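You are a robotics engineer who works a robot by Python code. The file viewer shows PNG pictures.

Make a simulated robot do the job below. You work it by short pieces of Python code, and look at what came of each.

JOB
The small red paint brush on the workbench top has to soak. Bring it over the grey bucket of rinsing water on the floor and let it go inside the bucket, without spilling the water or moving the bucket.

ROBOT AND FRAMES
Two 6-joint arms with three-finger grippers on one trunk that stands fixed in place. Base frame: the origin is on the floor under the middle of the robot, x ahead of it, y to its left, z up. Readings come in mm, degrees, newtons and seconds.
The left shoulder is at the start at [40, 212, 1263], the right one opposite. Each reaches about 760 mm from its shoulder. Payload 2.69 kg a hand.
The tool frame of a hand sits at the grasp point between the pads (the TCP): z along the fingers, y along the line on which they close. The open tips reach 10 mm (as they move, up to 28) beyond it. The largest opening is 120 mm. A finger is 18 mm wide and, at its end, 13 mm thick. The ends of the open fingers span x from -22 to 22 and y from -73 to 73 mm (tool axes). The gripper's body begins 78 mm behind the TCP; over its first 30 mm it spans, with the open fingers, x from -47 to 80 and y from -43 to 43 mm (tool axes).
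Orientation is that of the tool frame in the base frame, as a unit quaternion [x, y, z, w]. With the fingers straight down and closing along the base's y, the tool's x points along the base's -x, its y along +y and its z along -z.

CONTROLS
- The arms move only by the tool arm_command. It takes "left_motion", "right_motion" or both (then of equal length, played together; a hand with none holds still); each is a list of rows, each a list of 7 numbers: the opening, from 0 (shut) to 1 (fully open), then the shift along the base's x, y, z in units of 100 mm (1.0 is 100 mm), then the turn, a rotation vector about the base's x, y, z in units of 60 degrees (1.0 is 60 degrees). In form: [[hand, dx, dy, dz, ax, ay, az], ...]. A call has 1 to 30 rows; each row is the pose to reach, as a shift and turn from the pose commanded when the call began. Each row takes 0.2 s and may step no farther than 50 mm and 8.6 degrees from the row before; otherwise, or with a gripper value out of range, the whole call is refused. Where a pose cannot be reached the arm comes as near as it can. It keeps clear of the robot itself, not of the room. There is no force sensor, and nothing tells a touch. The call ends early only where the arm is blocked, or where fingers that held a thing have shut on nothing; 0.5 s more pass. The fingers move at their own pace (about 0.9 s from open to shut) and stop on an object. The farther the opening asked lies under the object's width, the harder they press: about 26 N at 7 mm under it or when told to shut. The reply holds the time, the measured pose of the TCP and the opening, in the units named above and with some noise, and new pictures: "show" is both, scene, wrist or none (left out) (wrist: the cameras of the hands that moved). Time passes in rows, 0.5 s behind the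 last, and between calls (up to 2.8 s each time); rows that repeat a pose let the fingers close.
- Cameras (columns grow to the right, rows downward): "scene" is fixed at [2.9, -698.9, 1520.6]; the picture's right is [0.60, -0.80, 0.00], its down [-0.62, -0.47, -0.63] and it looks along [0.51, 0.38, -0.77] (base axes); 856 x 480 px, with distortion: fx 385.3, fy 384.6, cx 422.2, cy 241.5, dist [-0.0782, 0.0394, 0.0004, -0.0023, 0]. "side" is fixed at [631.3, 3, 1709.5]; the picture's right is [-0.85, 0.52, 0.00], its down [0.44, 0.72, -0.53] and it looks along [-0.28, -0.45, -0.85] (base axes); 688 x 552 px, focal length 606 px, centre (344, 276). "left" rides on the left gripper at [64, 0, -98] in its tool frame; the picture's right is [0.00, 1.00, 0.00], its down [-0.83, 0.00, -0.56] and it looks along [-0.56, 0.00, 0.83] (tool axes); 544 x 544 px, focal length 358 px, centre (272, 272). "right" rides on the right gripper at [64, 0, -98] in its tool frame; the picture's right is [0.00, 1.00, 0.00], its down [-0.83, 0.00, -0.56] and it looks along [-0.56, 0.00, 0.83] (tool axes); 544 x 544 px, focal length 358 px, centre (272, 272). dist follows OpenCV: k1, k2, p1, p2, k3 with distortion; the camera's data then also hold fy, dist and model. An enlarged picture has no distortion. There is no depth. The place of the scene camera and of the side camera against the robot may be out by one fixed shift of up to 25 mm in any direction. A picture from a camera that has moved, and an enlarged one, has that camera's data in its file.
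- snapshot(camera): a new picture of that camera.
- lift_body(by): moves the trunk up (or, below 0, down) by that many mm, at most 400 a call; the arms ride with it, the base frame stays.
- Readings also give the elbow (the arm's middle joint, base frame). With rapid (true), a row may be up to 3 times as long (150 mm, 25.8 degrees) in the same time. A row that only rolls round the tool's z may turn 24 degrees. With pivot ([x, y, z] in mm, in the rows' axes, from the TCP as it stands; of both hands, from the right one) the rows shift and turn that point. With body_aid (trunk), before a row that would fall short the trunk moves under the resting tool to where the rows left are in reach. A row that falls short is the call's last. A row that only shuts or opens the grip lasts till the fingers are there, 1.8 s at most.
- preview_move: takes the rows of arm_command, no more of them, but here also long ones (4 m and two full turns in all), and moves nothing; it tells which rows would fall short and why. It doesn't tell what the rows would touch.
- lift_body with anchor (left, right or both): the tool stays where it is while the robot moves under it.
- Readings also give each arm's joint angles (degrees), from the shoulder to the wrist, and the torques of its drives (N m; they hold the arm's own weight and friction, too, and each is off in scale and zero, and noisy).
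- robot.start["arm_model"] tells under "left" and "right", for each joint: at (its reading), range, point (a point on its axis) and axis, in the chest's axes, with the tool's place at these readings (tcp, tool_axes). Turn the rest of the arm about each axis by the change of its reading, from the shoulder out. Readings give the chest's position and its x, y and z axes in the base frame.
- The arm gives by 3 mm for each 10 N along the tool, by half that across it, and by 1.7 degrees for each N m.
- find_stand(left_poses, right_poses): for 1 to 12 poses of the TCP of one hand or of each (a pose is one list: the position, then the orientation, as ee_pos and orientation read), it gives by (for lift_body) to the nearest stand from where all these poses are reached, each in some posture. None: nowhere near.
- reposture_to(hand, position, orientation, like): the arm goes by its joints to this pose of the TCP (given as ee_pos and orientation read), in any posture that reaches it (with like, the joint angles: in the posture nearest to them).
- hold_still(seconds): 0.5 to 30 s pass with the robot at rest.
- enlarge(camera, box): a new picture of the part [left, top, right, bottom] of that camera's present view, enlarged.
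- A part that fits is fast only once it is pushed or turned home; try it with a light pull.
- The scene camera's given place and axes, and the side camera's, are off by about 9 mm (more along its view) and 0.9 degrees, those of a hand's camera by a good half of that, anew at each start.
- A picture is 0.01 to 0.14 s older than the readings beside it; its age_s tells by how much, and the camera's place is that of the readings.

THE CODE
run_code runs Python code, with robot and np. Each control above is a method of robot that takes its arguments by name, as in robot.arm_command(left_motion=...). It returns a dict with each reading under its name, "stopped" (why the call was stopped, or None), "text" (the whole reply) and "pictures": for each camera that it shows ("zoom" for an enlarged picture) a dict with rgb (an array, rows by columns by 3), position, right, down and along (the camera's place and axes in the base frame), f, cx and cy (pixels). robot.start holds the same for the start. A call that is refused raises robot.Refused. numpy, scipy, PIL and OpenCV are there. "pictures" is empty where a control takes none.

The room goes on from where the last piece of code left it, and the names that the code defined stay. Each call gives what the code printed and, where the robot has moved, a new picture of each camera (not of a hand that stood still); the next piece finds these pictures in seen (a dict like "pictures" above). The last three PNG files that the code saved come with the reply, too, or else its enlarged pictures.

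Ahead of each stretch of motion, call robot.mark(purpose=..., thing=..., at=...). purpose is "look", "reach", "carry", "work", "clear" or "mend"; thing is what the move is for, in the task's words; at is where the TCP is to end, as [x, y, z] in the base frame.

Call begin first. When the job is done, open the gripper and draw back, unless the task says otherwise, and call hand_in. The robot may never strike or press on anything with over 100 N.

Request:
begin()

```text
The code runs in /workdir/runs/start0.
time_s: 0.0
left_ee_pos: [552.1, 212.3, 1045.2]
left_orientation: [0.0, 1.0, 0.0, -0.001]
left_opening: 119.9
left_joint angles: [70.0, 0.0, 0.0, 45.1, 0.0, -115.2, 0.0]
left_joint torques: [11.54, 0.24, -0.58, 3.85, -0.06, -0.03, -0.09]
left_elbow: [323.7, 213.4, 1191.7]
right_ee_pos: [336.5, -369.7, 1175.6]
right_orientation: [0.0, 1.0, 0.0, 0.0]
right_opening: 119.9
right_joint angles: [-11.4, 140.2, 0.0, 108.1, 136.2, -65.1, 12.7]
right_joint torques: [7.81, 7.18, 0.13, -3.54, 0.02, -0.01, -0.07]
right_elbow: [112.4, -398.9, 1481.0]
trunk travel left (down, up): [-390.0, 107.0]
chest position: [-0.1, -0.8, 1262.9]
chest axes: [[1.0, 0.0002, -0.0002], [-0.0002, 1.0, 0.0001], [0.0002, -0.0001, 1.0]]
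at 0 s; pictures: scene, right, left, side
```

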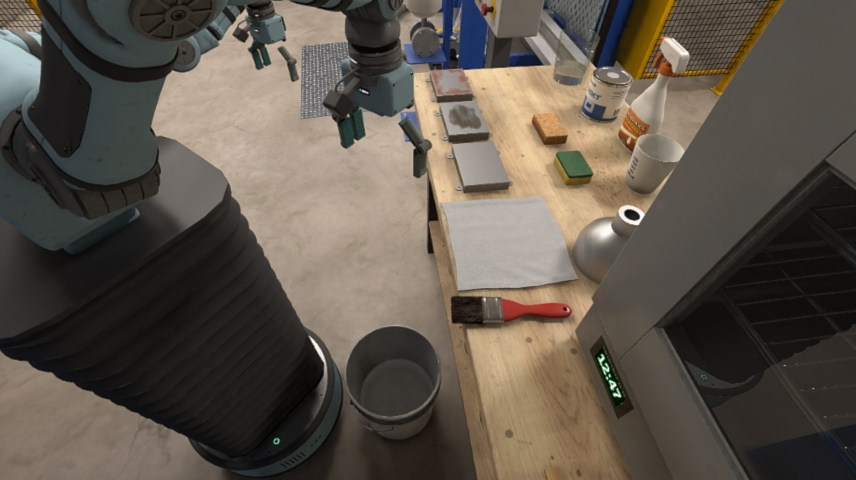

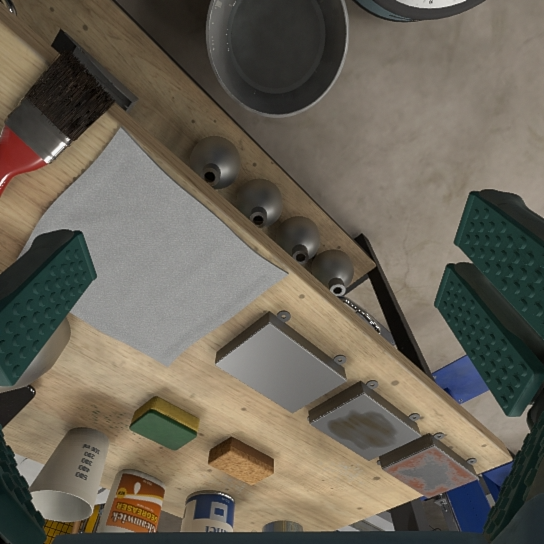

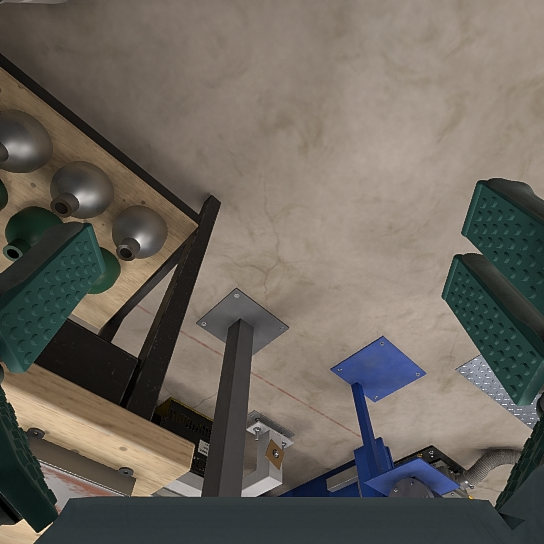

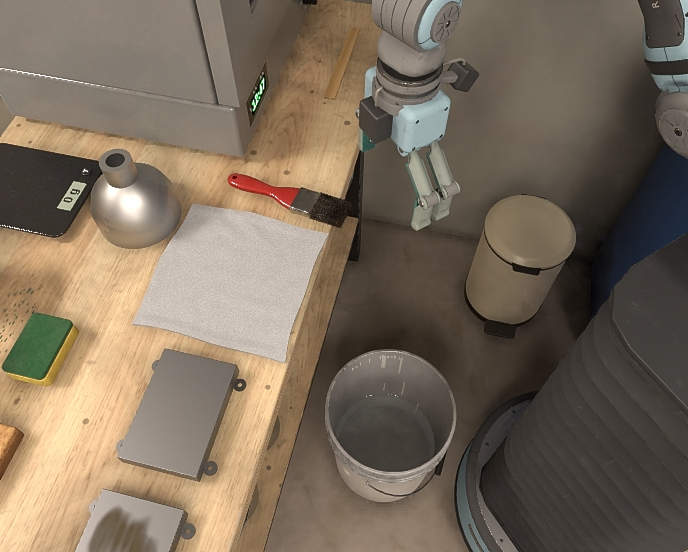

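```python
import json
from PIL import Image
S=robot.start
for k,v in S.items():
    if k not in('pictures','text'): print(k,v)
for k,p in S['pictures'].items():
    print(k,{a:b for a,b in p.items() if a!='rgb'})
z1=robot.enlarge(camera='scene',box=[430,260,600,360])['pictures']['zoom']
z2=robot.enlarge(camera='side',box=[215,140,375,260])['pictures']['zoom']
z3=robot.enlarge(camera='right',box=[0,20,180,200])['pictures']['zoom']
for z in (z1,z2,z3): print({a:b for a,b in z.items() if a!='rgb'}, z['rgb'].shape)
```

```text
stopped None
time_s 0.0
left_ee_pos [552.1, 212.3, 1045.2]
left_orientation [0.0, 1.0, 0.0, -0.001]
left_opening 119.9
left_joint angles [70.0, 0.0, 0.0, 45.1, 0.0, -115.2, 0.0]
left_joint torques [11.54, 0.24, -0.58, 3.85, -0.06, -0.03, -0.09]
left_elbow [323.7, 213.4, 1191.7]
right_ee_pos [336.5, -369.7, 1175.6]
right_orientation [0.0, 1.0, 0.0, 0.0]
right_opening 119.9
right_joint angles [-11.4, 140.2, 0.0, 108.1, 136.2, -65.1, 12.7]
right_joint torques [7.81, 7.18, 0.13, -3.54, 0.02, -0.01, -0.07]
right_elbow [112.4, -398.9, 1481.0]
trunk travel left (down, up) [-390.0, 107.0]
chest position [-0.1, -0.8, 1262.9]
chest axes [[1.0, 0.0002, -0.0002], [-0.0002, 1.0, 0.0001], [0.0002, -0.0001, 1.0]]
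arm_model {'left': {'at': [69.99, 0.01, 0.0, 45.12, 0.01, -115.17, 0.01], 'range': [[-66.0, 170.0], [-23.0, 147.0], [0.0, 0.0], [2.0, 144.0], [-164.0, 164.0], [-115.0, 115.0], [-172.0, 172.0]], 'point': [[39.7, 147.5, 0.1], [39.7, 212.2, 0.1], [122.4, 212.2, -30.0], [324.7, 212.2, -74.1], [405.7, 212.2, -66.8], [552.7, 212.2, 2.2], [552.7, 212.2, -52.8]], 'axis': [[0.0, -1.0, 0.0001], [0.342, 0.0001, 0.9397], [0.0, 0.0, 0.0], [0.0001, -1.0, 0.0001], [-0.9054, -0.0001, -0.4245], [0.0, -1.0, 0.0002], [0.0008, 0.0002, 1.0]], 'slides': [False, False, False, False, False, False, False], 'tcp': [552.5, 212.2, -218.2], 'tool_axes': [[-1.0, -0.0003, 0.0008], [-0.0003, 1.0, -0.0002], [-0.0008, -0.0002, -1.0]]}, 'right': {'at': [-11.37, 140.15, 0.0, 108.12, 136.16, -65.08, 12.69], 'range': [[-66.0, 170.0], [-23.0, 147.0], [0.0, 0.0], [2.0, 144.0], [-164.0, 164.0], [-115.0, 115.0], [-172.0, 172.0]], 'point': [[39.7, -147.3, 0.1], [39.7, -211.9, 0.1], [53.0, -268.3, 66.3], [111.2, -399.7, 215.3], [191.3, -401.4, 201.3], [335.0, -369.0, 132.8], [335.0, -369.0, 77.8]], 'axis': [[0.0, -1.0, 0.0001], [-0.9804, 0.0, 0.1969], [0.0, 0.0, 0.0], [0.1261, 0.7678, 0.6281], [0.8848, 0.1993, -0.4213], [0.2198, -0.9756, 0.0001], [0.0001, -0.0001, -1.0]], 'slides': [False, False, False, False, False, False, False], 'tcp': [335.0, -369.0, -87.6], 'tool_axes': [[-1.0, -0.0002, -0.0001], [-0.0002, 1.0, -0.0001], [0.0001, -0.0001, -1.0]]}}
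scene {'position': array([   2.9, -698.9, 1520.6]), 'right': array([ 0.601 , -0.7992,  0.    ]), 'down': array([-0.6189, -0.4654, -0.6327]), 'along': array([ 0.5057,  0.3803, -0.7744]), 'f': 385.3, 'cx': 422.2, 'cy': 241.5, 'fy': 384.6, 'dist': array([-0.0782,  0.0394,  0.0004, -0.0023,  0.    ]), 'model': 'radial', 'age_s': 0.102}
right {'position': array([ 270.6, -369.2, 1273.5]), 'right': array([-0.0064,  1.    ,  0.0013]), 'down': array([0.831 , 0.0047, 0.5564]), 'along': array([ 0.5563,  0.0046, -0.831 ]), 'f': 358.3, 'cx': 272.0, 'cy': 272.0, 'age_s': 0.034}
left {'position': array([ 489.5,  211.6, 1143.3]), 'right': array([4.2e-03, 1.0e+00, 6.0e-04]), 'down': array([ 0.8317, -0.0038,  0.5552]), 'along': array([ 0.5552, -0.0019, -0.8317]), 'f': 358.3, 'cx': 272.0, 'cy': 272.0, 'age_s': 0.019}
side {'position': array([ 631.3,    3. , 1709.5]), 'right': array([-0.8532,  0.5215,  0.    ]), 'down': array([ 0.4412,  0.7219, -0.5332]), 'along': array([-0.2781, -0.4549, -0.846 ]), 'f': 606.5, 'cx': 344.0, 'cy': 276.0, 'age_s': 0.101}
{'position': array([   2.9, -698.9, 1520.6]), 'right': array([ 0.601 , -0.7992,  0.    ]), 'down': array([-0.6189, -0.4654, -0.6327]), 'along': array([ 0.5057,  0.3803, -0.7744]), 'f': 1792.7, 'cx': -14.5, 'cy': -86.2, 'age_s': 0.102} (479, 856, 3)
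{'position': array([ 631.3,    3. , 1709.5]), 'right': array([-0.8532,  0.5215,  0.    ]), 'down': array([ 0.4412,  0.7219, -0.5332]), 'along': array([-0.2781, -0.4549, -0.846 ]), 'f': 2607.7, 'cx': 554.7, 'cy': 602.8, 'age_s': 0.101} (552, 688, 3)
{'position': array([ 270.6, -369.2, 1273.5]), 'right': array([-0.0064,  1.    ,  0.0013]), 'down': array([0.831 , 0.0047, 0.5564]), 'along': array([ 0.5563,  0.0046, -0.831 ]), 'f': 1082.8, 'cx': 822.0, 'cy': 761.6, 'age_s': 0.034} (544, 544, 3)
at 0 s; pictures: 002_zoom.png, 003_zoom.png, 004_zoom.png
```

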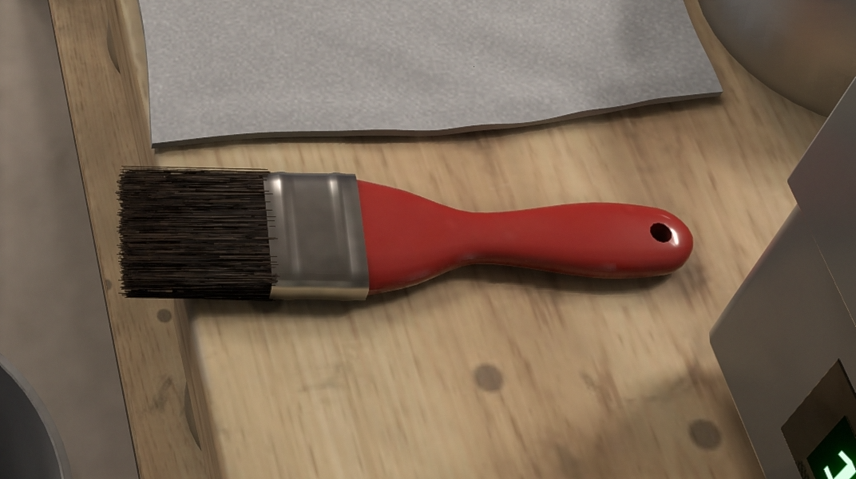

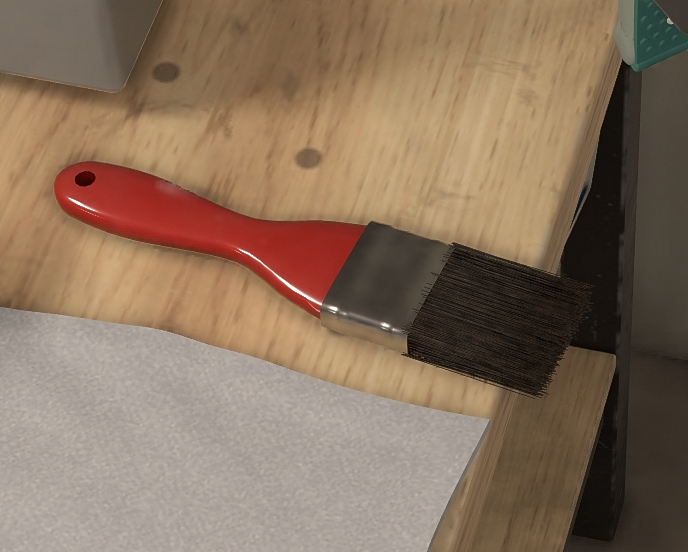

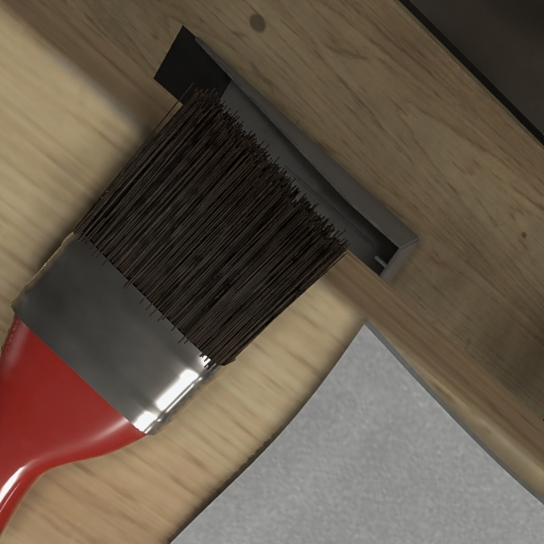

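```python
import cv2
np.set_printoptions(precision=1,suppress=True)
def ray(p,u,v):
    if 'dist' in p and p.get('dist') is not None:
        K=np.array([[p['f'],0,p['cx']],[0,p['fy'],p['cy']],[0,0,1]])
        x,y=cv2.undistortPoints(np.array([[[u,v]]],float),K,np.array(p['dist']))[0,0]
    else:
        x=(u-p['cx'])/p['f'];y=(v-p['cy'])/p['f']
    d=np.array(p['along'])+x*np.array(p['right'])+y*np.array(p['down'])
    return np.array(p['position'],float),d/np.linalg.norm(d)
def tri(*rs):
    A=np.zeros((3,3));b=np.zeros(3)
    for o,d in rs:
        M=np.eye(3)-np.outer(d,d);A+=M;b+=M@o
    X=np.linalg.solve(A,b)
    return X,np.array([np.linalg.norm(np.cross(X-o,d)) for o,d in rs])
def onz(r,z):
    o,d=r;return o+d*(z-o[2])/d[2]
def proj(p,X):
    X=np.atleast_2d(np.array(X,float))-p['position']
    x=X@p['right']/(X@p['along']);y=X@p['down']/(X@p['along'])
    if p.get('dist') is not None:
        k1,k2,p1,p2,k3=p['dist'];r2=x*x+y*y;c=1+k1*r2+k2*r2*r2
        x,y=x*c+2*p1*x*y+p2*(r2+2*x*x),y*c+p1*(r2+2*y*y)+2*p2*x*y
    return np.c_[p['cx']+p['f']*x,p['cy']+p.get('fy',p['f'])*y]
P=S['pictures']
print('hole',tri(ray(z1,660,232),ray(z2,85,178)))
print('knot1',tri(ray(z1,488,378),ray(z2,308,158)))
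print('knot2',tri(ray(z1,705,434),ray(z2,165,72)))
print('cloth corner',tri(ray(z1,153,145),ray(z2,489,420),ray(z3,365,322)))
print(' sc-r',tri(ray(z1,153,145),ray(z3,365,322)),' si-r',tri(ray(z2,489,420),ray(z3,365,322)),' sc-si',tri(ray(z1,153,145),ray(z2,489,420)))
print('ferrule A',tri(ray(z1,357,177),ray(z2,322,308),ray(z3,138,428)))
print('ferrule B',tri(ray(z1,368,289),ray(z2,369,223),ray(z3,14,310)))
print('bristle A',tri(ray(z1,120,168),ray(z2,546,392),ray(z3,346,244)))
print('bristle B',tri(ray(z1,122,290),ray(z2,594,284),ray(z3,205,88)))
b1=robot.enlarge(camera='scene',box=[290,315,510,445])['pictures']['zoom']
b2=robot.enlarge(camera='side',box=[290,335,500,510])['pictures']['zoom']
b3=robot.enlarge(camera='right',box=[180,0,380,200])['pictures']['zoom']
```

```text
hole (array([ 426.7, -699.1,  912.9]), array([2.7, 2.7]))
knot1 (array([ 340.5, -673.1,  899.5]), array([3.2, 3.2]))
knot2 (array([ 368.5, -746.1,  899.7]), array([2.5, 2.5]))
cloth corner (array([ 347.8, -517.8,  902. ]), array([4.9, 4.6, 1.4]))
 sc-r (array([ 351.4, -519.5,  897.8]), array([2.2, 2.2]))  si-r (array([ 346.6, -512.7,  907.9]), array([1.5, 1.5]))  sc-si (array([ 347.3, -518.5,  902.4]), array([4.7, 4.7]))
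ferrule A (array([ 378.5, -593.6,  912.5]), array([3.6, 5.4, 1.9]))
ferrule B (array([ 341.2, -621.3,  910.9]), array([2.2, 4.2, 2.5]))
bristle A (array([ 325.1, -514.9,  909.2]), array([6.6, 5.7, 0.9]))
bristle B (array([ 282.9, -546.2,  911.2]), array([4.9, 4.6, 2.2]))
at 0 s; pictures: 005_zoom.png, 006_zoom.png, 007_zoom.png
```

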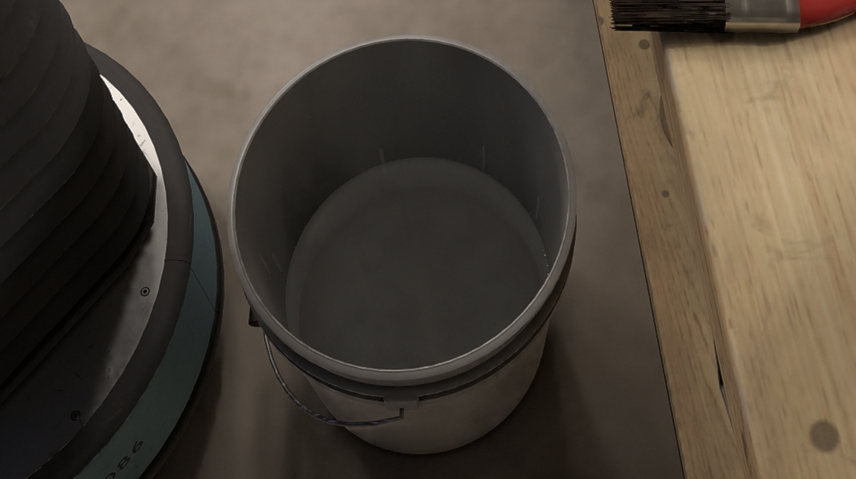

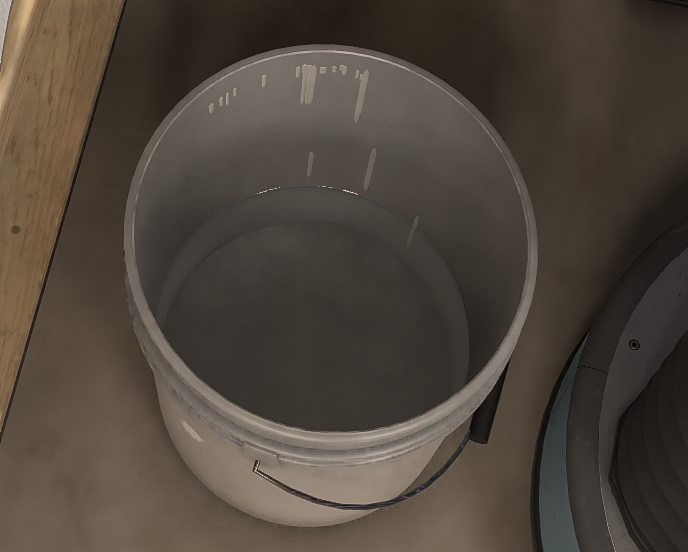

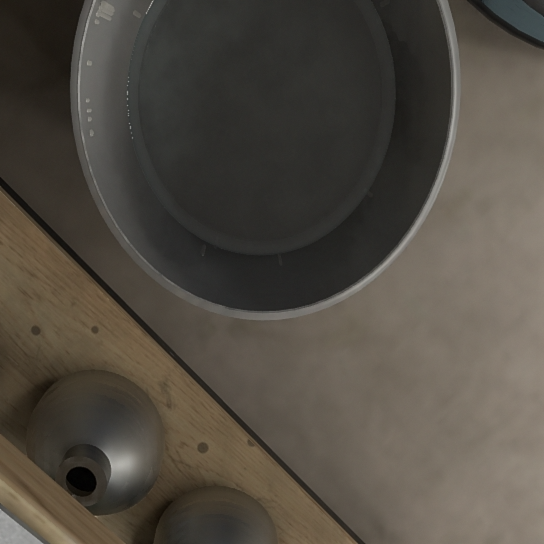

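```python
from scipy.optimize import least_squares
rim={ 'b1':(b1,[(410,35),(229,225),(577,205),(300,79),(510,70),(400,376),(280,331),(520,328)]),
'b2':(b2,[(330,44),(124,230),(538,245),(330,437),(190,92),(470,98),(200,395),(470,385)]),
'b3':(b3,[(71,90),(461,90),(265,320),(120,245),(400,255)])}
def fit(D,x0):
    def res(x):
        r=[]
        for p,pts in D.values():
            for u,v in pts:
                X=onz(ray(p,u,v),x[2]);r.append(np.hypot(X[0]-x[0],X[1]-x[1])-x[3])
        return r
    s=least_squares(res,x0);return s.x,s.fun
print('rim',fit(rim,[250,-370,350,150]))
wat={'b1':(b1,[(420,157),(287,290),(330,196),(500,185),(545,252)]),
'b2':(b2,[(310,186),(258,193),(358,193),(469,340),(440,255),(180,255),(158,310)]),
'b3':(b3,[(129,90),(396,90),(262,255),(150,8),(165,205),(360,205)])}
print('water',fit(wat,[250,-370,100,130]))
# bench edge
for uv in [(358,150),(287,362),(245,490)]: print('edge side',onz(ray(P['side'],*uv),900))
for uv in [(190,330),(215,470)]: print('edge scene',onz(ray(z1,*uv),900))
# machine
print('machine foot corner',onz(ray(z2,122,92),900),onz(ray(z1,712,345),900),tri(ray(z2,122,92),ray(z1,712,345)))
print(onz(ray(P['side'],10,115),900),onz(ray(P['side'],300,20),900),onz(ray(P['scene'],633,478),900))
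print('vase',tri(ray(P['side'],116,159),ray(P['scene'],631,214)))
m1=robot.enlarge(camera='scene',box=[500,0,856,480])['pictures']['zoom']
m2=robot.enlarge(camera='side',box=[100,0,480,260])['pictures']['zoom']
```

```text
rim (array([ 292.5, -359.4,  373.5,  147.9]), array([ 1. , -9.1,  8.3, -9.7,  3.4, -3. , -8.5,  4.5,  0. , -5. ,  9.1,
        0.5, -4.6,  7.4,  0.9,  2.5, -0.2,  6.8, -3.1, -2.7,  1.7]))
water (array([ 291.4, -357.7,  129.7,  129.9]), array([  2.6, -11.4,  -6.3,   7.3,  10.9,  -1.6,  -2.8,   1.6,   6.3,
         4.6,  -6.3,  -5.7,  -0.3,   3.8,  -3.2,   3.1,  -3.5,   0.9]))
edge side [ 202.5 -649.7  900. ]
edge side [ 512.4 -349.7  900. ]
edge side [ 644.5 -220.3  900. ]
edge scene [ 292.9 -576.9  900. ]
edge scene [ 252.6 -613.5  900. ]
machine foot corner [ 387.9 -742.4  900. ] [ 405.  -736.1  900. ] (array([ 393.5, -733.1,  913.6]), array([3.1, 3.1]))
[  717.1 -1070.    900. ] [  106.7 -1036.6   900. ] [ 241.5 -895.4  900. ]
vase (array([ 593.3, -717.8, 1033.4]), array([1.5, 1.5]))
at 0 s; pictures: 008_zoom.png, 009_zoom.png
```

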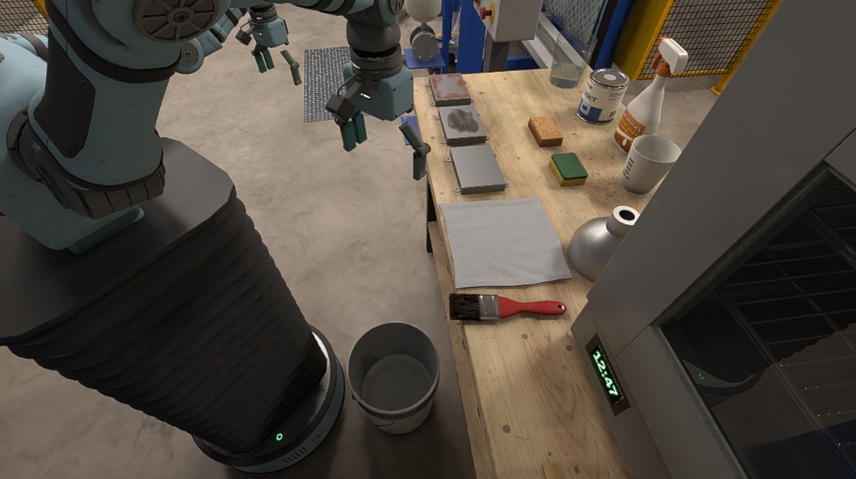

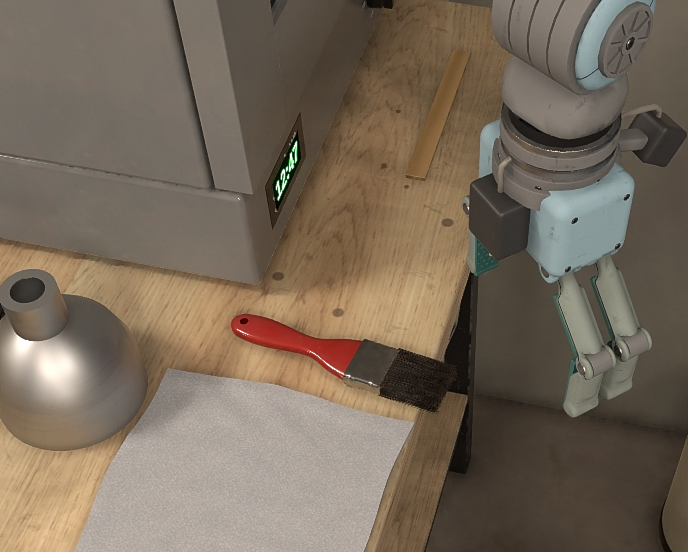

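```python
g1=robot.enlarge(camera='scene',box=[230,10,530,190])['pictures']['zoom']
g2=robot.enlarge(camera='side',box=[300,30,540,240])['pictures']['zoom']
g3=robot.enlarge(camera='scene',box=[520,230,760,400])['pictures']['zoom']
print(proj(g1,S['right_ee_pos']),proj(g2,S['right_ee_pos']))
print(proj(g1,P['right']['position']),proj(g2,P['right']['position']))
```

```text
[[428.6 363.4]] [[273.8 387.2]]
[[315.4 257.4]] [[427.9 158.9]]
at 0 s; pictures: 010_zoom.png, 011_zoom.png, 012_zoom.png
```

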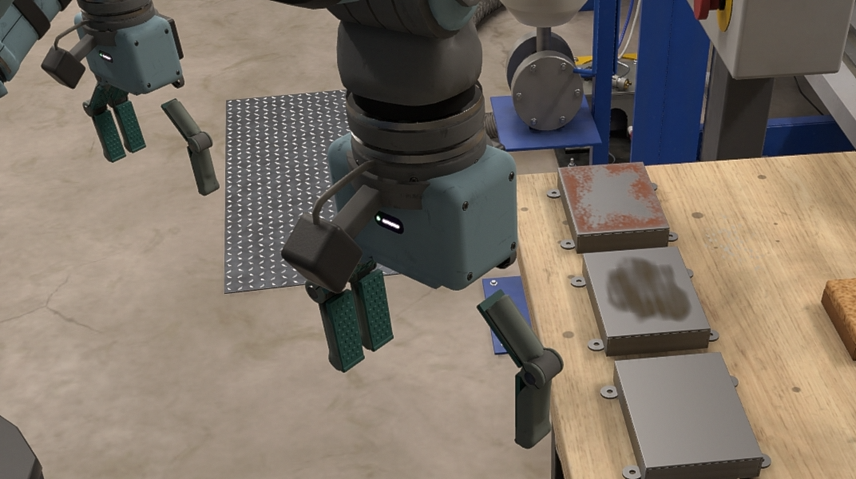

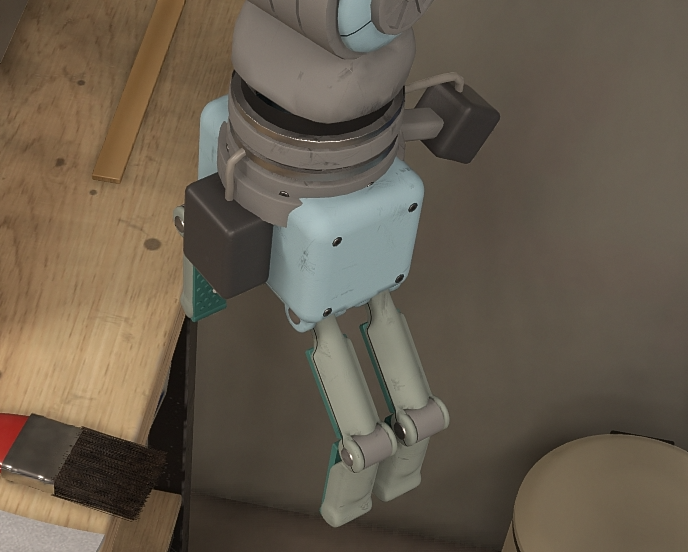

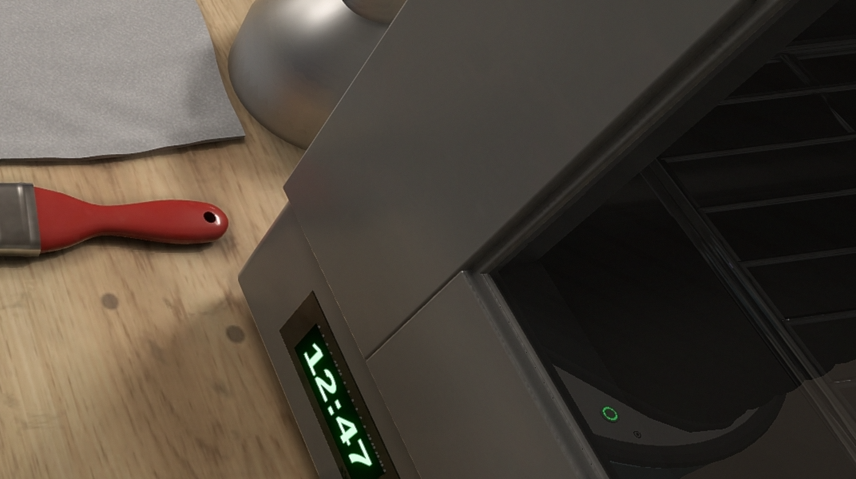

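```python
from scipy.spatial.transform import Rotation as R, Slerp
print('door corner',tri(ray(g3,285,188),ray(m2,253,193)))
o,d=ray(g3,408,0); o2,d2=ray(m2,218,0)
for z in (1050,1100,1150,1200,1250): print(z,onz((o,d),z),onz((o2,d2),z))
# black box corners, assuming heights
for uv,z in [((186,186),1175+135),((232,235),1175+135),((229,297),1175+90),((185,250),1175+90)]: print('box',onz(ray(g2,*uv),z)-S['right_ee_pos'])
AM=S['arm_model']['right']
def fk(q,chest_z=1262.9):
    Rm=np.eye(3);t=np.zeros(3);pts=[]
    for i in range(7):
        p=np.array(AM['point'][i]);a=np.array(AM['axis'][i])
        pts.append(Rm@p+t)
        if np.linalg.norm(a)<.5: continue
        Ri=R.from_rotvec(a/np.linalg.norm(a)*np.radians(q[i]-AM['at'][i])).as_matrix()
        t=Rm@(p-Ri@p)+t;Rm=Rm@Ri
    c=np.array([0,-0.8,chest_z])
    return Rm@np.array(AM['tcp'])+t+c, Rm@np.array(AM['tool_axes']).T, np.array(pts)+c
idx=[0,1,3,4,5,6]
lo=np.array([AM['range'][i][0] for i in idx]);hi=np.array([AM['range'][i][1] for i in idx])
def ik(p,Rt,q0,cz=1262.9):
    def full(x):
        q=np.zeros(7);q[idx]=x;return q
    def res(x):
        a,b,_=fk(full(x),cz);return np.r_[a-p,200*R.from_matrix(b@Rt.as_matrix().T).as_rotvec()]
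    s=least_squares(res,np.clip(np.array(q0)[idx],lo+.01,hi-.01),bounds=(lo,hi))
    return full(s.x),np.linalg.norm(s.fun)
R0=R.from_quat([0,1,0,0])
tip=np.array([304,-530.5]);hole=np.array([426.7,-699.1])
ax=(hole-tip)/np.linalg.norm(hole-tip);yaw=np.degrees(np.arctan2(ax[1],ax[0]));print('yaw',yaw)
neck=tri(ray(z1,478,232),ray(z2,250,236));print('neck',neck)
Rg=R.from_euler('z',yaw,degrees=True)*R0
def bench(X): return (X[...,0]-347)*-0.695+(X[...,1]+516)*0.719
q=np.array(S['right_joint angles'])
p0=np.array(S['right_ee_pos'])
for s in np.linspace(0,1,6):
    p=p0+(np.array([380,-635,930])-p0)*s
    q,e=ik(p,R.from_euler('z',yaw*s,degrees=True)*R0,q);pts=fk(q)[2]
    print(p,q,round(e,1),'elbow',pts[3])
qg=q.copy()
for p,cz in [([380,-635,1000],1263),([292,-359,1000],1263),([292,-359,800],1263),([292,-359,700],1263),([292,-359,610],1263),([292,-359,590],1263)]:
    q,e=ik(np.array(p),Rg,q,cz);pts=fk(q,cz)[2]
    print(p,q,round(e,1),'elbow',pts[3],bench(pts[3]))
for z in (260,230,210,190):
    print(z,robot.find_stand(right_poses=[[292,-359,z]+list(Rg.as_quat())])['text'])
```

```text
door corner (array([ 384.7, -724.7, 1032.1]), array([2.2, 2.2]))
1050 [ 543.3 -735.6 1050. ] [ 297.9 -969.5 1050. ]
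1100 [ 485.9 -731.7 1100. ] [ 323.2 -895.8 1100. ]
1150 [ 428.4 -727.8 1150. ] [ 348.5 -822.1 1150. ]
1200 [ 371.  -723.9 1200. ] [ 373.7 -748.3 1200. ]
1250 [ 313.6 -720.  1250. ] [ 399.  -674.6 1250. ]
box [ 47.7  -2.5 134.4]
box [ 47.2  27.2 134.4]
box [38.6 15.7 89.4]
box [ 39.5 -14.4  89.4]
yaw -53.95444517500114
neck (array([ 384.7, -641.8,  910.2]), array([5., 5.]))
[ 336.5 -369.7 1175.6] [-11.7 140.5   0.  107.7 136.6 -65.   12.4] 0.0 elbow [ 112.7 -399.2 1478.8]
[ 345.2 -422.8 1126.5] [-17.2 129.    0.  102.  125.4 -65.5  21. ] 0.0 elbow [ 120.7 -440.4 1431.2]
[ 353.9 -475.8 1077.4] [-25.9 122.6   0.   92.  121.8 -63.   23.5] 0.0 elbow [ 133.8 -459.5 1393.1]
[ 362.6 -528.9 1028.2] [-40.7 122.3   0.   77.  130.2 -57.   19.3] 0.0 elbow [ 162.7 -460.6 1363.6]
[ 371.3 -581.9  979.1] [-63.7 126.1   0.   53.7 154.2 -55.4   7.6] 0.0 elbow [ 206.8 -449.6 1314.6]
[ 380. -635.  930.] [-66.  121.2   0.   55.9 152.4 -42.8  15.9] 41.8 elbow [ 189.9 -463.3 1299.6]
[380, -635, 1000] [-66.  124.6   0.   41.8 157.9 -60.3  11. ] 18.6 elbow [ 202.9 -454.  1305.5] 144.66922575039726
[292, -359, 1000] [-31.7 123.3   0.  126.   95.5 -45.6  97.4] 0.0 elbow [ 147.7 -457.7 1385.5] 180.4145995241384
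[292, -359, 800] [ -3.6  32.9   0.  102.3  33.1 -96.7  60.6] 0.0 elbow [  51.9 -371.9 1015.7] 308.71434917703806
[292, -359, 700] [ -0.5  23.3   0.   77.9  23.8 -78.4  49.1] 0.0 elbow [  64.9 -328.5  993.6] 330.8336041407938
[292, -359, 610] [ 12.6  17.    0.   37.6  21.1 -52.7  37. ] 0.0 elbow [ 128.1 -298.6  995.7] 308.4319084221198
[292, -359, 590] [ 23.4  15.8   0.   12.1  23.5 -38.2  28.8] 3.1 elbow [ 177.1 -292.4 1015.2] 278.87556026464506
260 by: None
230 by: None
210 by: None
190 by: None
at 0 s; pictures: scene, side
```

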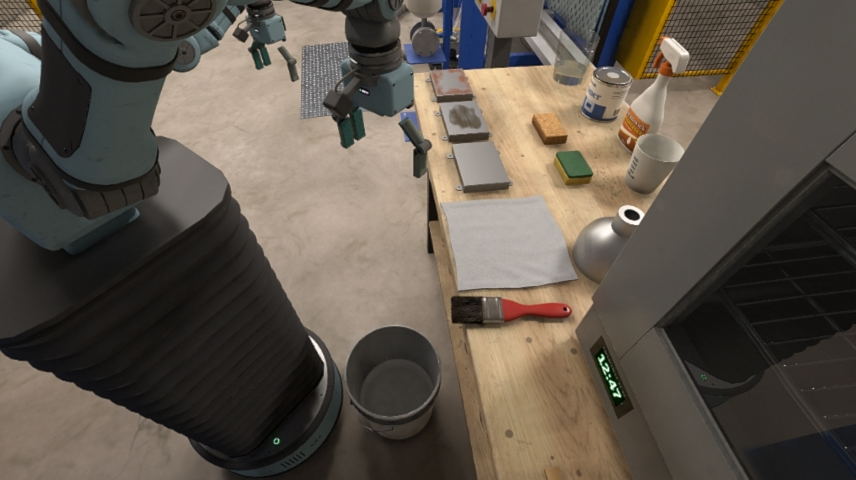

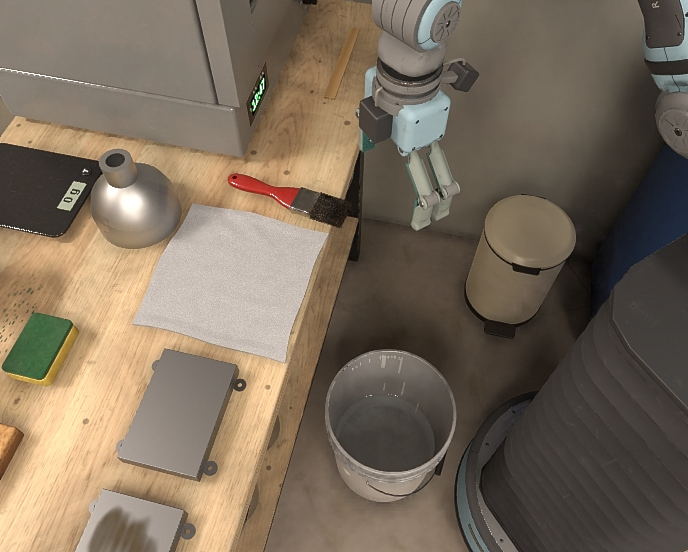

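```python
def ori(yaw,lean,side=0):
    # lean>0: fingertips point toward the handle end, wrist leans to the bristle side
    return R.from_euler('z',yaw,degrees=True)*R.from_euler('x',side,degrees=True)*R.from_euler('y',-lean,degrees=True)*R0
def fs(p,Rt): return robot.find_stand(right_poses=[[float(a) for a in p]+[float(a) for a in Rt.as_quat()]])['text']
for z in (600,500,450,400,370,340,310,280):
    print(z,[fs([292,-359,z],ori(yaw,l)) for l in (-10,0,10,20)])
for l in (0,5,10,15,20,25):
    print(l,fs([380,-635,925],ori(yaw,l)),fs([352,-597,925],ori(yaw,l)))
    for cz in (1263,1310,1365):
        q=np.array(S['right_joint angles']);em=0
        for s in np.linspace(0,1,8):
            q,e=ik(p0+(np.array([380,-635,925])-p0)*s,ori(yaw*s,l*s),q,1263+(cz-1263)*s);em=max(e,em)
        print('   ',cz,q,round(e,1),round(em,1),fk(q,cz)[2][3])
```

```text
600 ['by: -200.0', 'by: -200.0', 'by: -100.0', 'by: -100.0']
500 ['by: -300.0', 'by: -300.0', 'by: -200.0', 'by: -200.0']
450 ['by: -300.0', 'by: -300.0', 'by: -300.0', 'by: -300.0']
400 ['by: -300.0', 'by: -300.0', 'by: -300.0', 'by: -300.0']
370 ['by: -300.0', 'by: -300.0', 'by: -300.0', 'by: -300.0']
340 ['by: None', 'by: -300.0', 'by: -300.0', 'by: -300.0']
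310 ['by: None', 'by: None', 'by: -300.0', 'by: -300.0']
280 ['by: None', 'by: None', 'by: None', 'by: None']
0 by: None by: -100.0
    1263 [-66.  121.    0.   56.8 151.9 -41.5  16.4] 44.0 44.0 [ 188.8 -464.  1299.2]
    1310 [-66.  118.3   0.   64.7 145.9 -31.4  21.1] 67.6 67.6 [ 177.8 -470.9 1341.3]
    1365 [-66.  114.8   0.   71.7 136.7 -22.4  28. ] 101.7 101.7 [ 163.4 -478.8 1389.9]
5 by: None by: -100.0
    1263 [-66.  121.    0.   58.5 149.1 -37.4  18.9] 33.5 33.5 [ 188.7 -464.  1299.2]
    1310 [-66.  118.1   0.   66.5 141.4 -27.3  25.2] 58.6 58.6 [ 177.2 -471.2 1341. ]
    1365 [-66.  114.5   0.   73.2 129.7 -19.1  34.4] 94.6 94.6 [ 162.1 -479.4 1389.3]
10 by: -100.0 by: -100.0
    1263 [-66.  120.9   0.   60.6 145.2 -32.9  22.7] 23.6 23.6 [ 188.6 -464.1 1299.1]
    1310 [-66.  117.9   0.   68.5 134.8 -23.1  31.3] 50.6 50.6 [ 176.3 -471.7 1340.6]
    1365 [-66.  114.2   0.   74.9 119.4 -15.9  44.1] 88.5 88.5 [ 160.6 -480.1 1388.6]
15 by: -100.0 by: -100.0
    1263 [-66.  120.9   0.   63.  139.2 -28.1  28.5] 14.6 14.6 [ 188.3 -464.3 1299. ]
    1310 [-66.  117.6   0.   70.8 124.6 -19.1  41.1] 43.7 43.7 [ 175.1 -472.4 1340.1]
    1365 [-66.  113.7   0.   76.7 104.1 -13.4  58.6] 83.7 83.7 [ 158.8 -481.  1387.8]
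20 by: -100.0 by: -100.0
    1263 [-66.  120.7   0.   66.  129.2 -23.   38.2] 6.8 6.8 [ 187.8 -464.7 1298.7]
    1310 [-66.  117.3   0.   73.3 108.1 -15.6  57. ] 38.2 38.2 [ 173.6 -473.3 1339.4]
    1365 [-66.  113.2   0.   78.6  83.1 -12.   78.7] 80.1 80.1 [ 156.6 -482.  1386.9]
25 by: -100.0 by: 0.0
    1263 [-66.  120.5   0.   69.6 111.2 -18.4  55.9] 0.7 0.7 [ 186.8 -465.3 1298.3]
    1310 [-66.  116.8   0.   76.1  83.5 -13.9  80.8] 34.5 34.5 [ 171.6 -474.4 1338.5]
    1365 [-66.  112.6   0.   80.5  59.9 -12.4 101. ] 78.1 78.1 [ 154.1 -483.2 1385.7]
at 0 s; pictures: scene, side
```

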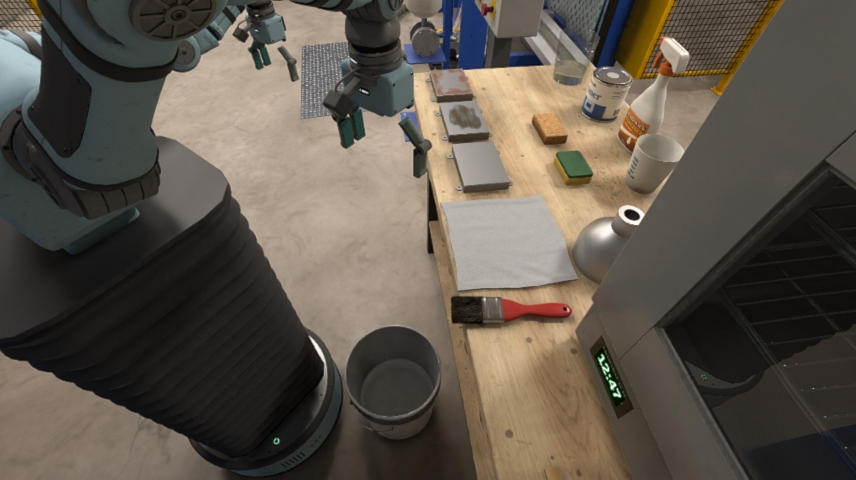

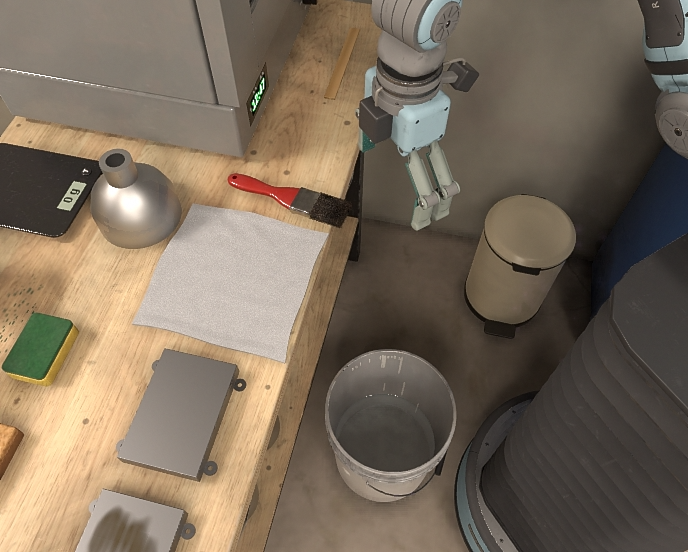

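```python
qs=np.array(S['right_joint angles'])
qb=np.array([40,55,0,45,40,-90,0])
for l in (0,10,15,20,25):
    for g in ([380,-635],[366,-616],[352,-597]):
        out=[]
        for z in (925,1000):
            q,e=ik(np.array(g+[z]),ori(yaw,l),qb,1263)
            out.append(f"{q} e{e:.1f}")
        print(l,g,*out,'elbow',fk(q)[2][3])
print()
for l in (0,10,15,20):
  for z in (260,240,220,200,180):
    q,e=ik(np.array([292,-359,z]),ori(yaw,l),[12,17,0,37,21,-52,37],873);pts=fk(q,873)[2]
    print(l,z,q,round(e,1),'elbow',pts[3],'wrist',pts[5])
```

```text
0 [380, -635] [ 62.2  49.8   0.   12.1  20.9 -80.8   5.3] e13.7 [ 74.2  51.2   0.   12.1  12.3 -90.7   4.2] e6.1 elbow [ 223.8 -441.3 1239.7]
0 [366, -616] [ 53.4  50.5   0.   24.2  27.4 -89.    9.2] e0.0 [  54.3   54.3    0.    38.8   29.3 -104.1   13.2] e0.0 elbow [ 194.7 -450.8 1185.7]
0 [352, -597] [ 35.3  54.3   0.   48.1  41.8 -96.4  20.9] e0.0 [  40.6   58.5    0.    55.7   43.  -108.3   23.5] e0.0 elbow [ 160.5 -462.6 1164.7]
10 [380, -635] [ 40.6  52.6   0.   40.7  34.4 -84.8  16.8] e0.0 [ 44.9  56.7   0.   50.   34.9 -97.4  19. ] e0.0 elbow [ 172.8 -457.8 1168.6]
10 [366, -616] [ 27.9  56.2   0.   56.5  43.3 -87.9  26.3] e0.0 [ 33.2  61.2   0.   63.4  45.4 -99.3  28.4] e0.0 elbow [ 140.4 -469.5 1160. ]
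10 [352, -597] [ 17.7  60.1   0.   68.2  50.4 -87.9  34.8] e0.0 [ 22.6  66.5   0.   74.1  55.2 -97.7  37.5] e0.0 elbow [ 110.3 -481.5 1165.7]
15 [380, -635] [ 30.2  55.1   0.   53.1  39.3 -82.4  24.4] e0.0 [ 35.   60.    0.   60.7  41.2 -94.1  26.3] e0.0 elbow [ 146.5 -466.6 1159. ]
15 [366, -616] [ 19.7  58.8   0.   65.5  45.9 -83.4  33.1] e0.0 [ 24.3  65.    0.   71.8  50.2 -93.6  35.4] e0.0 elbow [ 115.9 -478.4 1161.7]
15 [352, -597] [ 10.2  63.    0.   75.5  51.5 -82.1  41.5] e0.0 [ 13.3  71.5   0.   81.3  59.2 -89.8  44.7] e0.0 elbow [  88.  -490.7 1179.1]
20 [380, -635] [ 21.8  57.3   0.   62.2  41.5 -78.3  31.3] e0.0 [ 26.1  63.5   0.   69.2  45.3 -89.   33.3] e0.0 elbow [ 122.1 -475.  1157.7]
20 [366, -616] [ 12.3  61.2   0.   72.7  46.5 -78.1  39.8] e0.0 [ 15.4  69.4   0.   79.1  53.3 -86.6  42.6] e0.0 elbow [  93.8 -487.1 1170.9]
20 [352, -597] [  3.2  65.7   0.   81.8  50.8 -76.2  48.3] e0.0 [  2.4  78.3   0.   87.7  62.3 -79.7  52.9] e0.0 elbow [  69.9 -499.7 1204.6]
25 [380, -635] [ 14.6  59.3   0.   69.3  41.4 -73.5  38. ] e0.0 [ 17.4  67.2   0.   76.4  47.7 -82.7  40.5] e0.0 elbow [ 100.3 -482.9 1162.9]
25 [366, -616] [  5.6  63.4   0.   78.8  45.  -72.8  46.6] e0.0 [  5.9  74.5   0.   85.3  55.  -78.4  50.6] e0.0 elbow [  75.3 -495.2 1188. ]
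25 [352, -597] [ -3.3  68.2   0.   87.2  47.9 -70.6  55.6] e0.0 [-13.7  90.    0.   92.9  66.2 -64.4  64.9] e1.8 elbow [  66.7 -505.8 1256.5]

0 260 [  4.5  19.6   0.   60.1  21.4 -66.4  43.4] 0.0 elbow [  88.9 -311.   600. ] wrist [ 292.  -359.   480.4]
0 240 [  7.7  18.3   0.   50.5  21.  -60.4  40.7] 0.0 elbow [ 104.6 -304.7  601. ] wrist [ 292.  -359.   460.4]
0 220 [ 12.6  17.    0.   37.6  21.1 -52.7  37. ] 0.0 elbow [ 128.1 -298.6  605.7] wrist [ 292.  -359.   440.4]
0 200 [ 23.4  15.8   0.   12.1  23.5 -38.2  28.8] 3.1 elbow [ 177.1 -292.4  625.2] wrist [ 289.3 -357.4  422.6]
0 180 [ 21.7  15.    0.   12.1  23.2 -34.5  29.3] 17.9 elbow [ 170.3 -288.5  620.3] wrist [ 277.  -350.3  413.9]
10 260 [ -1.5  16.5   0.   68.4   9.4 -61.4  51.1] 0.0 elbow [  60.4 -295.9  591.4] wrist [ 269.5 -328.1  477.1]
10 240 [  1.2  15.3   0.   60.1   8.7 -55.7  49.8] 0.0 elbow [  73.4 -290.2  591.1] wrist [ 269.5 -328.1  457.1]
10 220 [  4.7  14.3   0.   50.    8.2 -49.1  48.4] 0.0 elbow [  90.9 -285.   592.3] wrist [ 269.5 -328.1  437.1]
10 200 [ 10.2  13.3   0.   35.9   8.  -40.4  46.5] 0.0 elbow [ 117.6 -280.   597.2] wrist [ 269.5 -328.1  417.1]
10 180 [ 20.   12.3   0.   12.1   8.8 -25.8  42.7] 5.7 elbow [ 163.8 -275.3  613.5] wrist [ 265.1 -326.4  401.5]
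15 260 [ -3.7  14.6   0.   70.8   2.5 -58.4  54.8] 0.0 elbow [  49.  -286.5  588.2] wrist [ 258.4 -312.9  472.9]
15 240 [ -1.2  13.5   0.   62.6   1.6 -52.8  54.4] 0.0 elbow [  61.7 -281.4  587.6] wrist [ 258.4 -312.9  452.9]
15 220 [  2.2  12.6   0.   52.9   0.6 -46.3  54.1] 0.0 elbow [  78.5 -276.6  588.3] wrist [ 258.4 -312.9  432.9]
15 200 [  7.1  11.7   0.   40.   -0.6 -38.2  53.9] 0.0 elbow [ 102.9 -272.2  591.7] wrist [ 258.4 -312.9  412.9]
15 180 [ 18.9  10.8   0.   12.1  -3.8 -21.7  54.7] 2.1 elbow [ 159.3 -267.7  609.7] wrist [ 257.  -312.6  394.6]
20 260 [ -5.6  12.5   0.   72.1  -5.  -55.2  58.9] 0.0 elbow [  39.5 -276.4  585.6] wrist [ 247.6 -298.1  467.1]
20 240 [ -3.   11.6   0.   63.9  -6.3 -49.5  59.4] 0.0 elbow [  52.3 -271.9  584.9] wrist [ 247.6 -298.1  447.1]
20 220 [  0.3  10.8   0.   54.3  -8.  -43.2  60.3] 0.0 elbow [  69.1 -267.7  585.3] wrist [ 247.6 -298.1  427.1]
20 200 [  5.1  10.    0.   41.7 -10.6 -35.4  62.1] 0.0 elbow [  93.  -263.8  588.1] wrist [ 247.6 -298.1  407.1]
20 180 [ 17.7   9.2   0.   12.1 -21.8 -18.7  72.1] 0.5 elbow [ 154.  -259.7  605.8] wrist [ 247.3 -298.1  387.5]
at 0 s; pictures: none, as the robot has not moved
```

```python
mc=np.array([380,-722.]);mn=np.array([-0.695,0.719]);mt=np.array([0.719,0.695])
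def mdist(X):
    a=(X[...,:2]-mc)@mn;b=(X[...,:2]-mc)@mt
    return np.where((a<0)&(b<0),np.maximum(a,b),np.hypot(np.maximum(a,0),np.maximum(b,0)))
hand=np.array([[x,y,z] for x in(-22,22) for y in(-80,80) for z in(10,-35)]+[[x,y,z] for x in(-52,45) for y in(-43,43) for z in(-78,-150,-220)]+[[92,y,z] for y in(-18,18) for z in(-95,-130)],float)
for pre,l in (([366,-616,1010],12),([360,-608,1040],12),([370,-590,1040],8)):
    qe,e=ik(np.array(pre),ori(yaw,l),qb);print(pre,qe,e)
    for s in np.linspace(0,1,11):
        p,Rm,pts=fk(qs+(qe-qs)*s);H=hand@Rm.T+p
        print('  ',round(s,1),p,np.round(Rm[:,2]*100),'hand-machine',round(float(mdist(H).min())),'elbow',pts[3],'wrist',pts[5])
```

```text
[366, -616, 1010] [ 30.9  63.1   0.   67.3  47.5 -98.8  31.1] 1.2940646781251841e-13
   0.0 [ 335.  -369.8 1175.3] [  -0.   -0. -100.] hand-machine 273 elbow [ 111.3 -400.3 1478.3] wrist [ 335.1 -369.7 1395.7]
   0.1 [ 347.1 -412.7 1186.3] [ 10.  -3. -99.] hand-machine 228 elbow [  91.9 -428.8 1456. ] wrist [ 325.9 -406.  1405.5]
   0.2 [ 354.7 -456.6 1192. ] [ 18.  -7. -98.] hand-machine 183 elbow [  75.9 -453.4 1428.6] wrist [ 315.3 -442.  1408.4]
   0.3 [ 358.3 -499.5 1191.4] [ 24. -10. -96.] hand-machine 140 elbow [  64.4 -473.7 1397. ] wrist [ 304.7 -476.5 1403.9]
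   0.4 [ 358.7 -539.6 1183.3] [ 29. -14. -95.] hand-machine 102 elbow [  57.9 -489.3 1362.4] wrist [ 295.8 -508.4 1392.2]
   0.5 [ 357.1 -574.7 1167.4] [ 30. -17. -94.] hand-machine 73 elbow [  57.  -499.8 1326. ] wrist [ 289.9 -536.3 1373.7]
   0.6 [ 354.9 -602.7 1144. ] [ 30. -20. -93.] hand-machine 59 elbow [  61.7 -505.1 1289.2] wrist [ 288.2 -559.  1349.5]
   0.7 [ 353.8 -621.9 1114.4] [ 28. -21. -94.] hand-machine 55 elbow [  72.1 -505.2 1253.4] wrist [ 291.9 -575.6 1320.9]
   0.8 [ 354.8 -630.8 1080.5] [ 24. -21. -95.] hand-machine 56 elbow [  87.7 -500.  1219.7] wrist [ 301.6 -584.9 1289.4]
   0.9 [ 358.8 -628.9 1044.8] [ 19. -19. -96.] hand-machine 55 elbow [ 107.8 -489.5 1189.4] wrist [ 317.4 -586.3 1257. ]
   1.0 [ 366. -616. 1010.] [ 12. -17. -98.] hand-machine 60 elbow [ 131.7 -474.1 1163.5] wrist [ 339.  -579.  1225.6]
[360, -608, 1040] [  31.2   66.2    0.    72.5   50.9 -103.1   34.3] 8.511718012659914e-13
   0.0 [ 335.  -369.8 1175.3] [  -0.   -0. -100.] hand-machine 273 elbow [ 111.3 -400.3 1478.3] wrist [ 335.1 -369.7 1395.7]
   0.1 [ 343.6 -410.2 1185.7] [   8.   -3. -100.] hand-machine 231 elbow [  91.9 -427.8 1457.2] wrist [ 325.5 -403.5 1405.3]
   0.2 [ 348.8 -451.1 1191.3] [ 15.  -7. -99.] hand-machine 189 elbow [  75.9 -451.6 1431.2] wrist [ 314.9 -436.8 1408.6]
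   0.3 [ 351.  -490.9 1191.2] [ 21. -10. -97.] hand-machine 149 elbow [  64.1 -471.5 1401.3] wrist [ 304.5 -468.6 1405.5]
   0.4 [ 350.8 -528.  1184.7] [ 25. -14. -96.] hand-machine 115 elbow [  57.2 -487.1 1368.4] wrist [ 295.8 -498.  1396. ]
   0.5 [ 349.3 -560.6 1171.6] [ 27. -17. -95.] hand-machine 89 elbow [  55.5 -498.1 1333.7] wrist [ 290.  -524.  1380.7]
   0.6 [ 347.6 -587.1 1152.3] [ 27. -19. -94.] hand-machine 75 elbow [  59.4 -504.3 1298.5] wrist [ 288.1 -545.5 1360.4]
   0.7 [ 347.  -606.  1127.7] [ 25. -20. -95.] hand-machine 70 elbow [  68.6 -505.7 1264. ] wrist [ 291.  -561.8 1336.3]
   0.8 [ 348.5 -616.2 1099.4] [ 22. -20. -95.] hand-machine 70 elbow [  83.  -502.2 1231.3] wrist [ 299.4 -571.8 1309.7]
   0.9 [ 352.7 -616.9 1069.4] [ 18. -19. -97.] hand-machine 67 elbow [ 101.9 -493.9 1201.7] wrist [ 313.5 -575.1 1282.2]
   1.0 [ 360. -608. 1040.] [ 12. -17. -98.] hand-machine 70 elbow [ 124.7 -480.9 1176.1] wrist [ 333.  -571.  1255.6]
[370, -590, 1040] [  38.7   60.6    0.    69.    44.8 -109.7   31.7] 2.9692913693836833e-13
   0.0 [ 335.  -369.8 1175.3] [  -0.   -0. -100.] hand-machine 273 elbow [ 111.3 -400.3 1478.3] wrist [ 335.1 -369.7 1395.7]
   0.1 [ 343.5 -413.8 1188.7] [   9.   -3. -100.] hand-machine 228 elbow [  89.2 -429.7 1455.8] wrist [ 323.7 -406.3 1408.1]
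   0.2 [ 347.9 -458.1 1196.3] [ 17.  -7. -98.] hand-machine 182 elbow [  71.4 -454.9 1427.4] wrist [ 311.1 -442.3 1413. ]
   0.3 [ 348.7 -500.8 1196.8] [ 23. -11. -97.] hand-machine 140 elbow [  59.1 -475.4 1394.5] wrist [ 299.1 -476.4 1410.2]
   0.4 [ 347.2 -539.7 1189.6] [ 26. -15. -95.] hand-machine 105 elbow [  53.3 -490.9 1358.4] wrist [ 289.6 -507.5 1399.9]
   0.5 [ 345.  -572.4 1174.6] [ 28. -17. -95.] hand-machine 82 elbow [  54.2 -501.  1320.9] wrist [ 284.1 -534.3 1383. ]
   0.6 [ 343.6 -597.1 1152.7] [ 27. -19. -94.] hand-machine 72 elbow [  62.  -505.6 1283.7] wrist [ 284.2 -555.5 1360.9]
   0.7 [ 344.6 -611.9 1125.6] [ 24. -19. -95.] hand-machine 69 elbow [  76.5 -504.5 1248.3] wrist [ 290.9 -570.1 1335.2]
   0.8 [ 349.2 -615.7 1095.8] [ 20. -18. -96.] hand-machine 68 elbow [  96.9 -497.7 1216.3] wrist [ 304.5 -577.  1308.1]
   0.9 [ 357.7 -608.3 1066.2] [ 15. -15. -98.] hand-machine 68 elbow [ 122.2 -485.5 1189.2] wrist [ 325.1 -575.6 1281.7]
   1.0 [ 370. -590. 1040.] [  8. -11. -99.] hand-machine 77 elbow [ 151.4 -468.  1168. ] wrist [ 351.9 -565.2 1258.3]
at 0 s; pictures: none, as the robot has not moved
```

```python
LEAN=12
Rg=ori(yaw,LEAN)
pre=np.array([364,-614,1020.])
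qe,e=ik(pre,Rg,qb)
robot.mark(purpose='reach',thing='small red paint brush',at=[381,-637,922])
r=robot.reposture_to(hand='right',position=pre.tolist(),orientation=Rg.as_quat().tolist(),like=qe.tolist())
print(r['text'])
```

```text
time_s: 2.4
left_ee_pos: [552.2, 212.0, 1045.2]
left_orientation: [0.0, 1.0, 0.0, -0.001]
left_opening: 119.9
left_joint angles: [70.0, 0.0, 0.0, 45.0, 0.0, -115.0, 0.0]
left_joint torques: [11.83, 0.24, -0.58, 3.69, -0.03, -0.04, -0.09]
left_elbow: [323.7, 213.4, 1191.7]
right_ee_pos: [363.2, -614.2, 1019.8]
right_orientation: [0.45, 0.887, -0.047, 0.092]
right_opening: 119.9
right_joint angles: [31.0, 64.2, 0.0, 68.7, 48.7, -100.0, 31.7]
right_joint torques: [8.1, 11.95, 0.18, 3.0, -0.04, 0.35, -0.05]
right_elbow: [128.9, -476.3, 1167.7]
trunk travel left (down, up): [-390.0, 107.0]
chest position: [-0.7, -0.9, 1264.0]
chest axes: [[1.0, 0.0001, 0.0], [-0.0001, 1.0, 0.0002], [0.0, -0.0002, 1.0]]
at 2 s; pictures: scene, right, side
```

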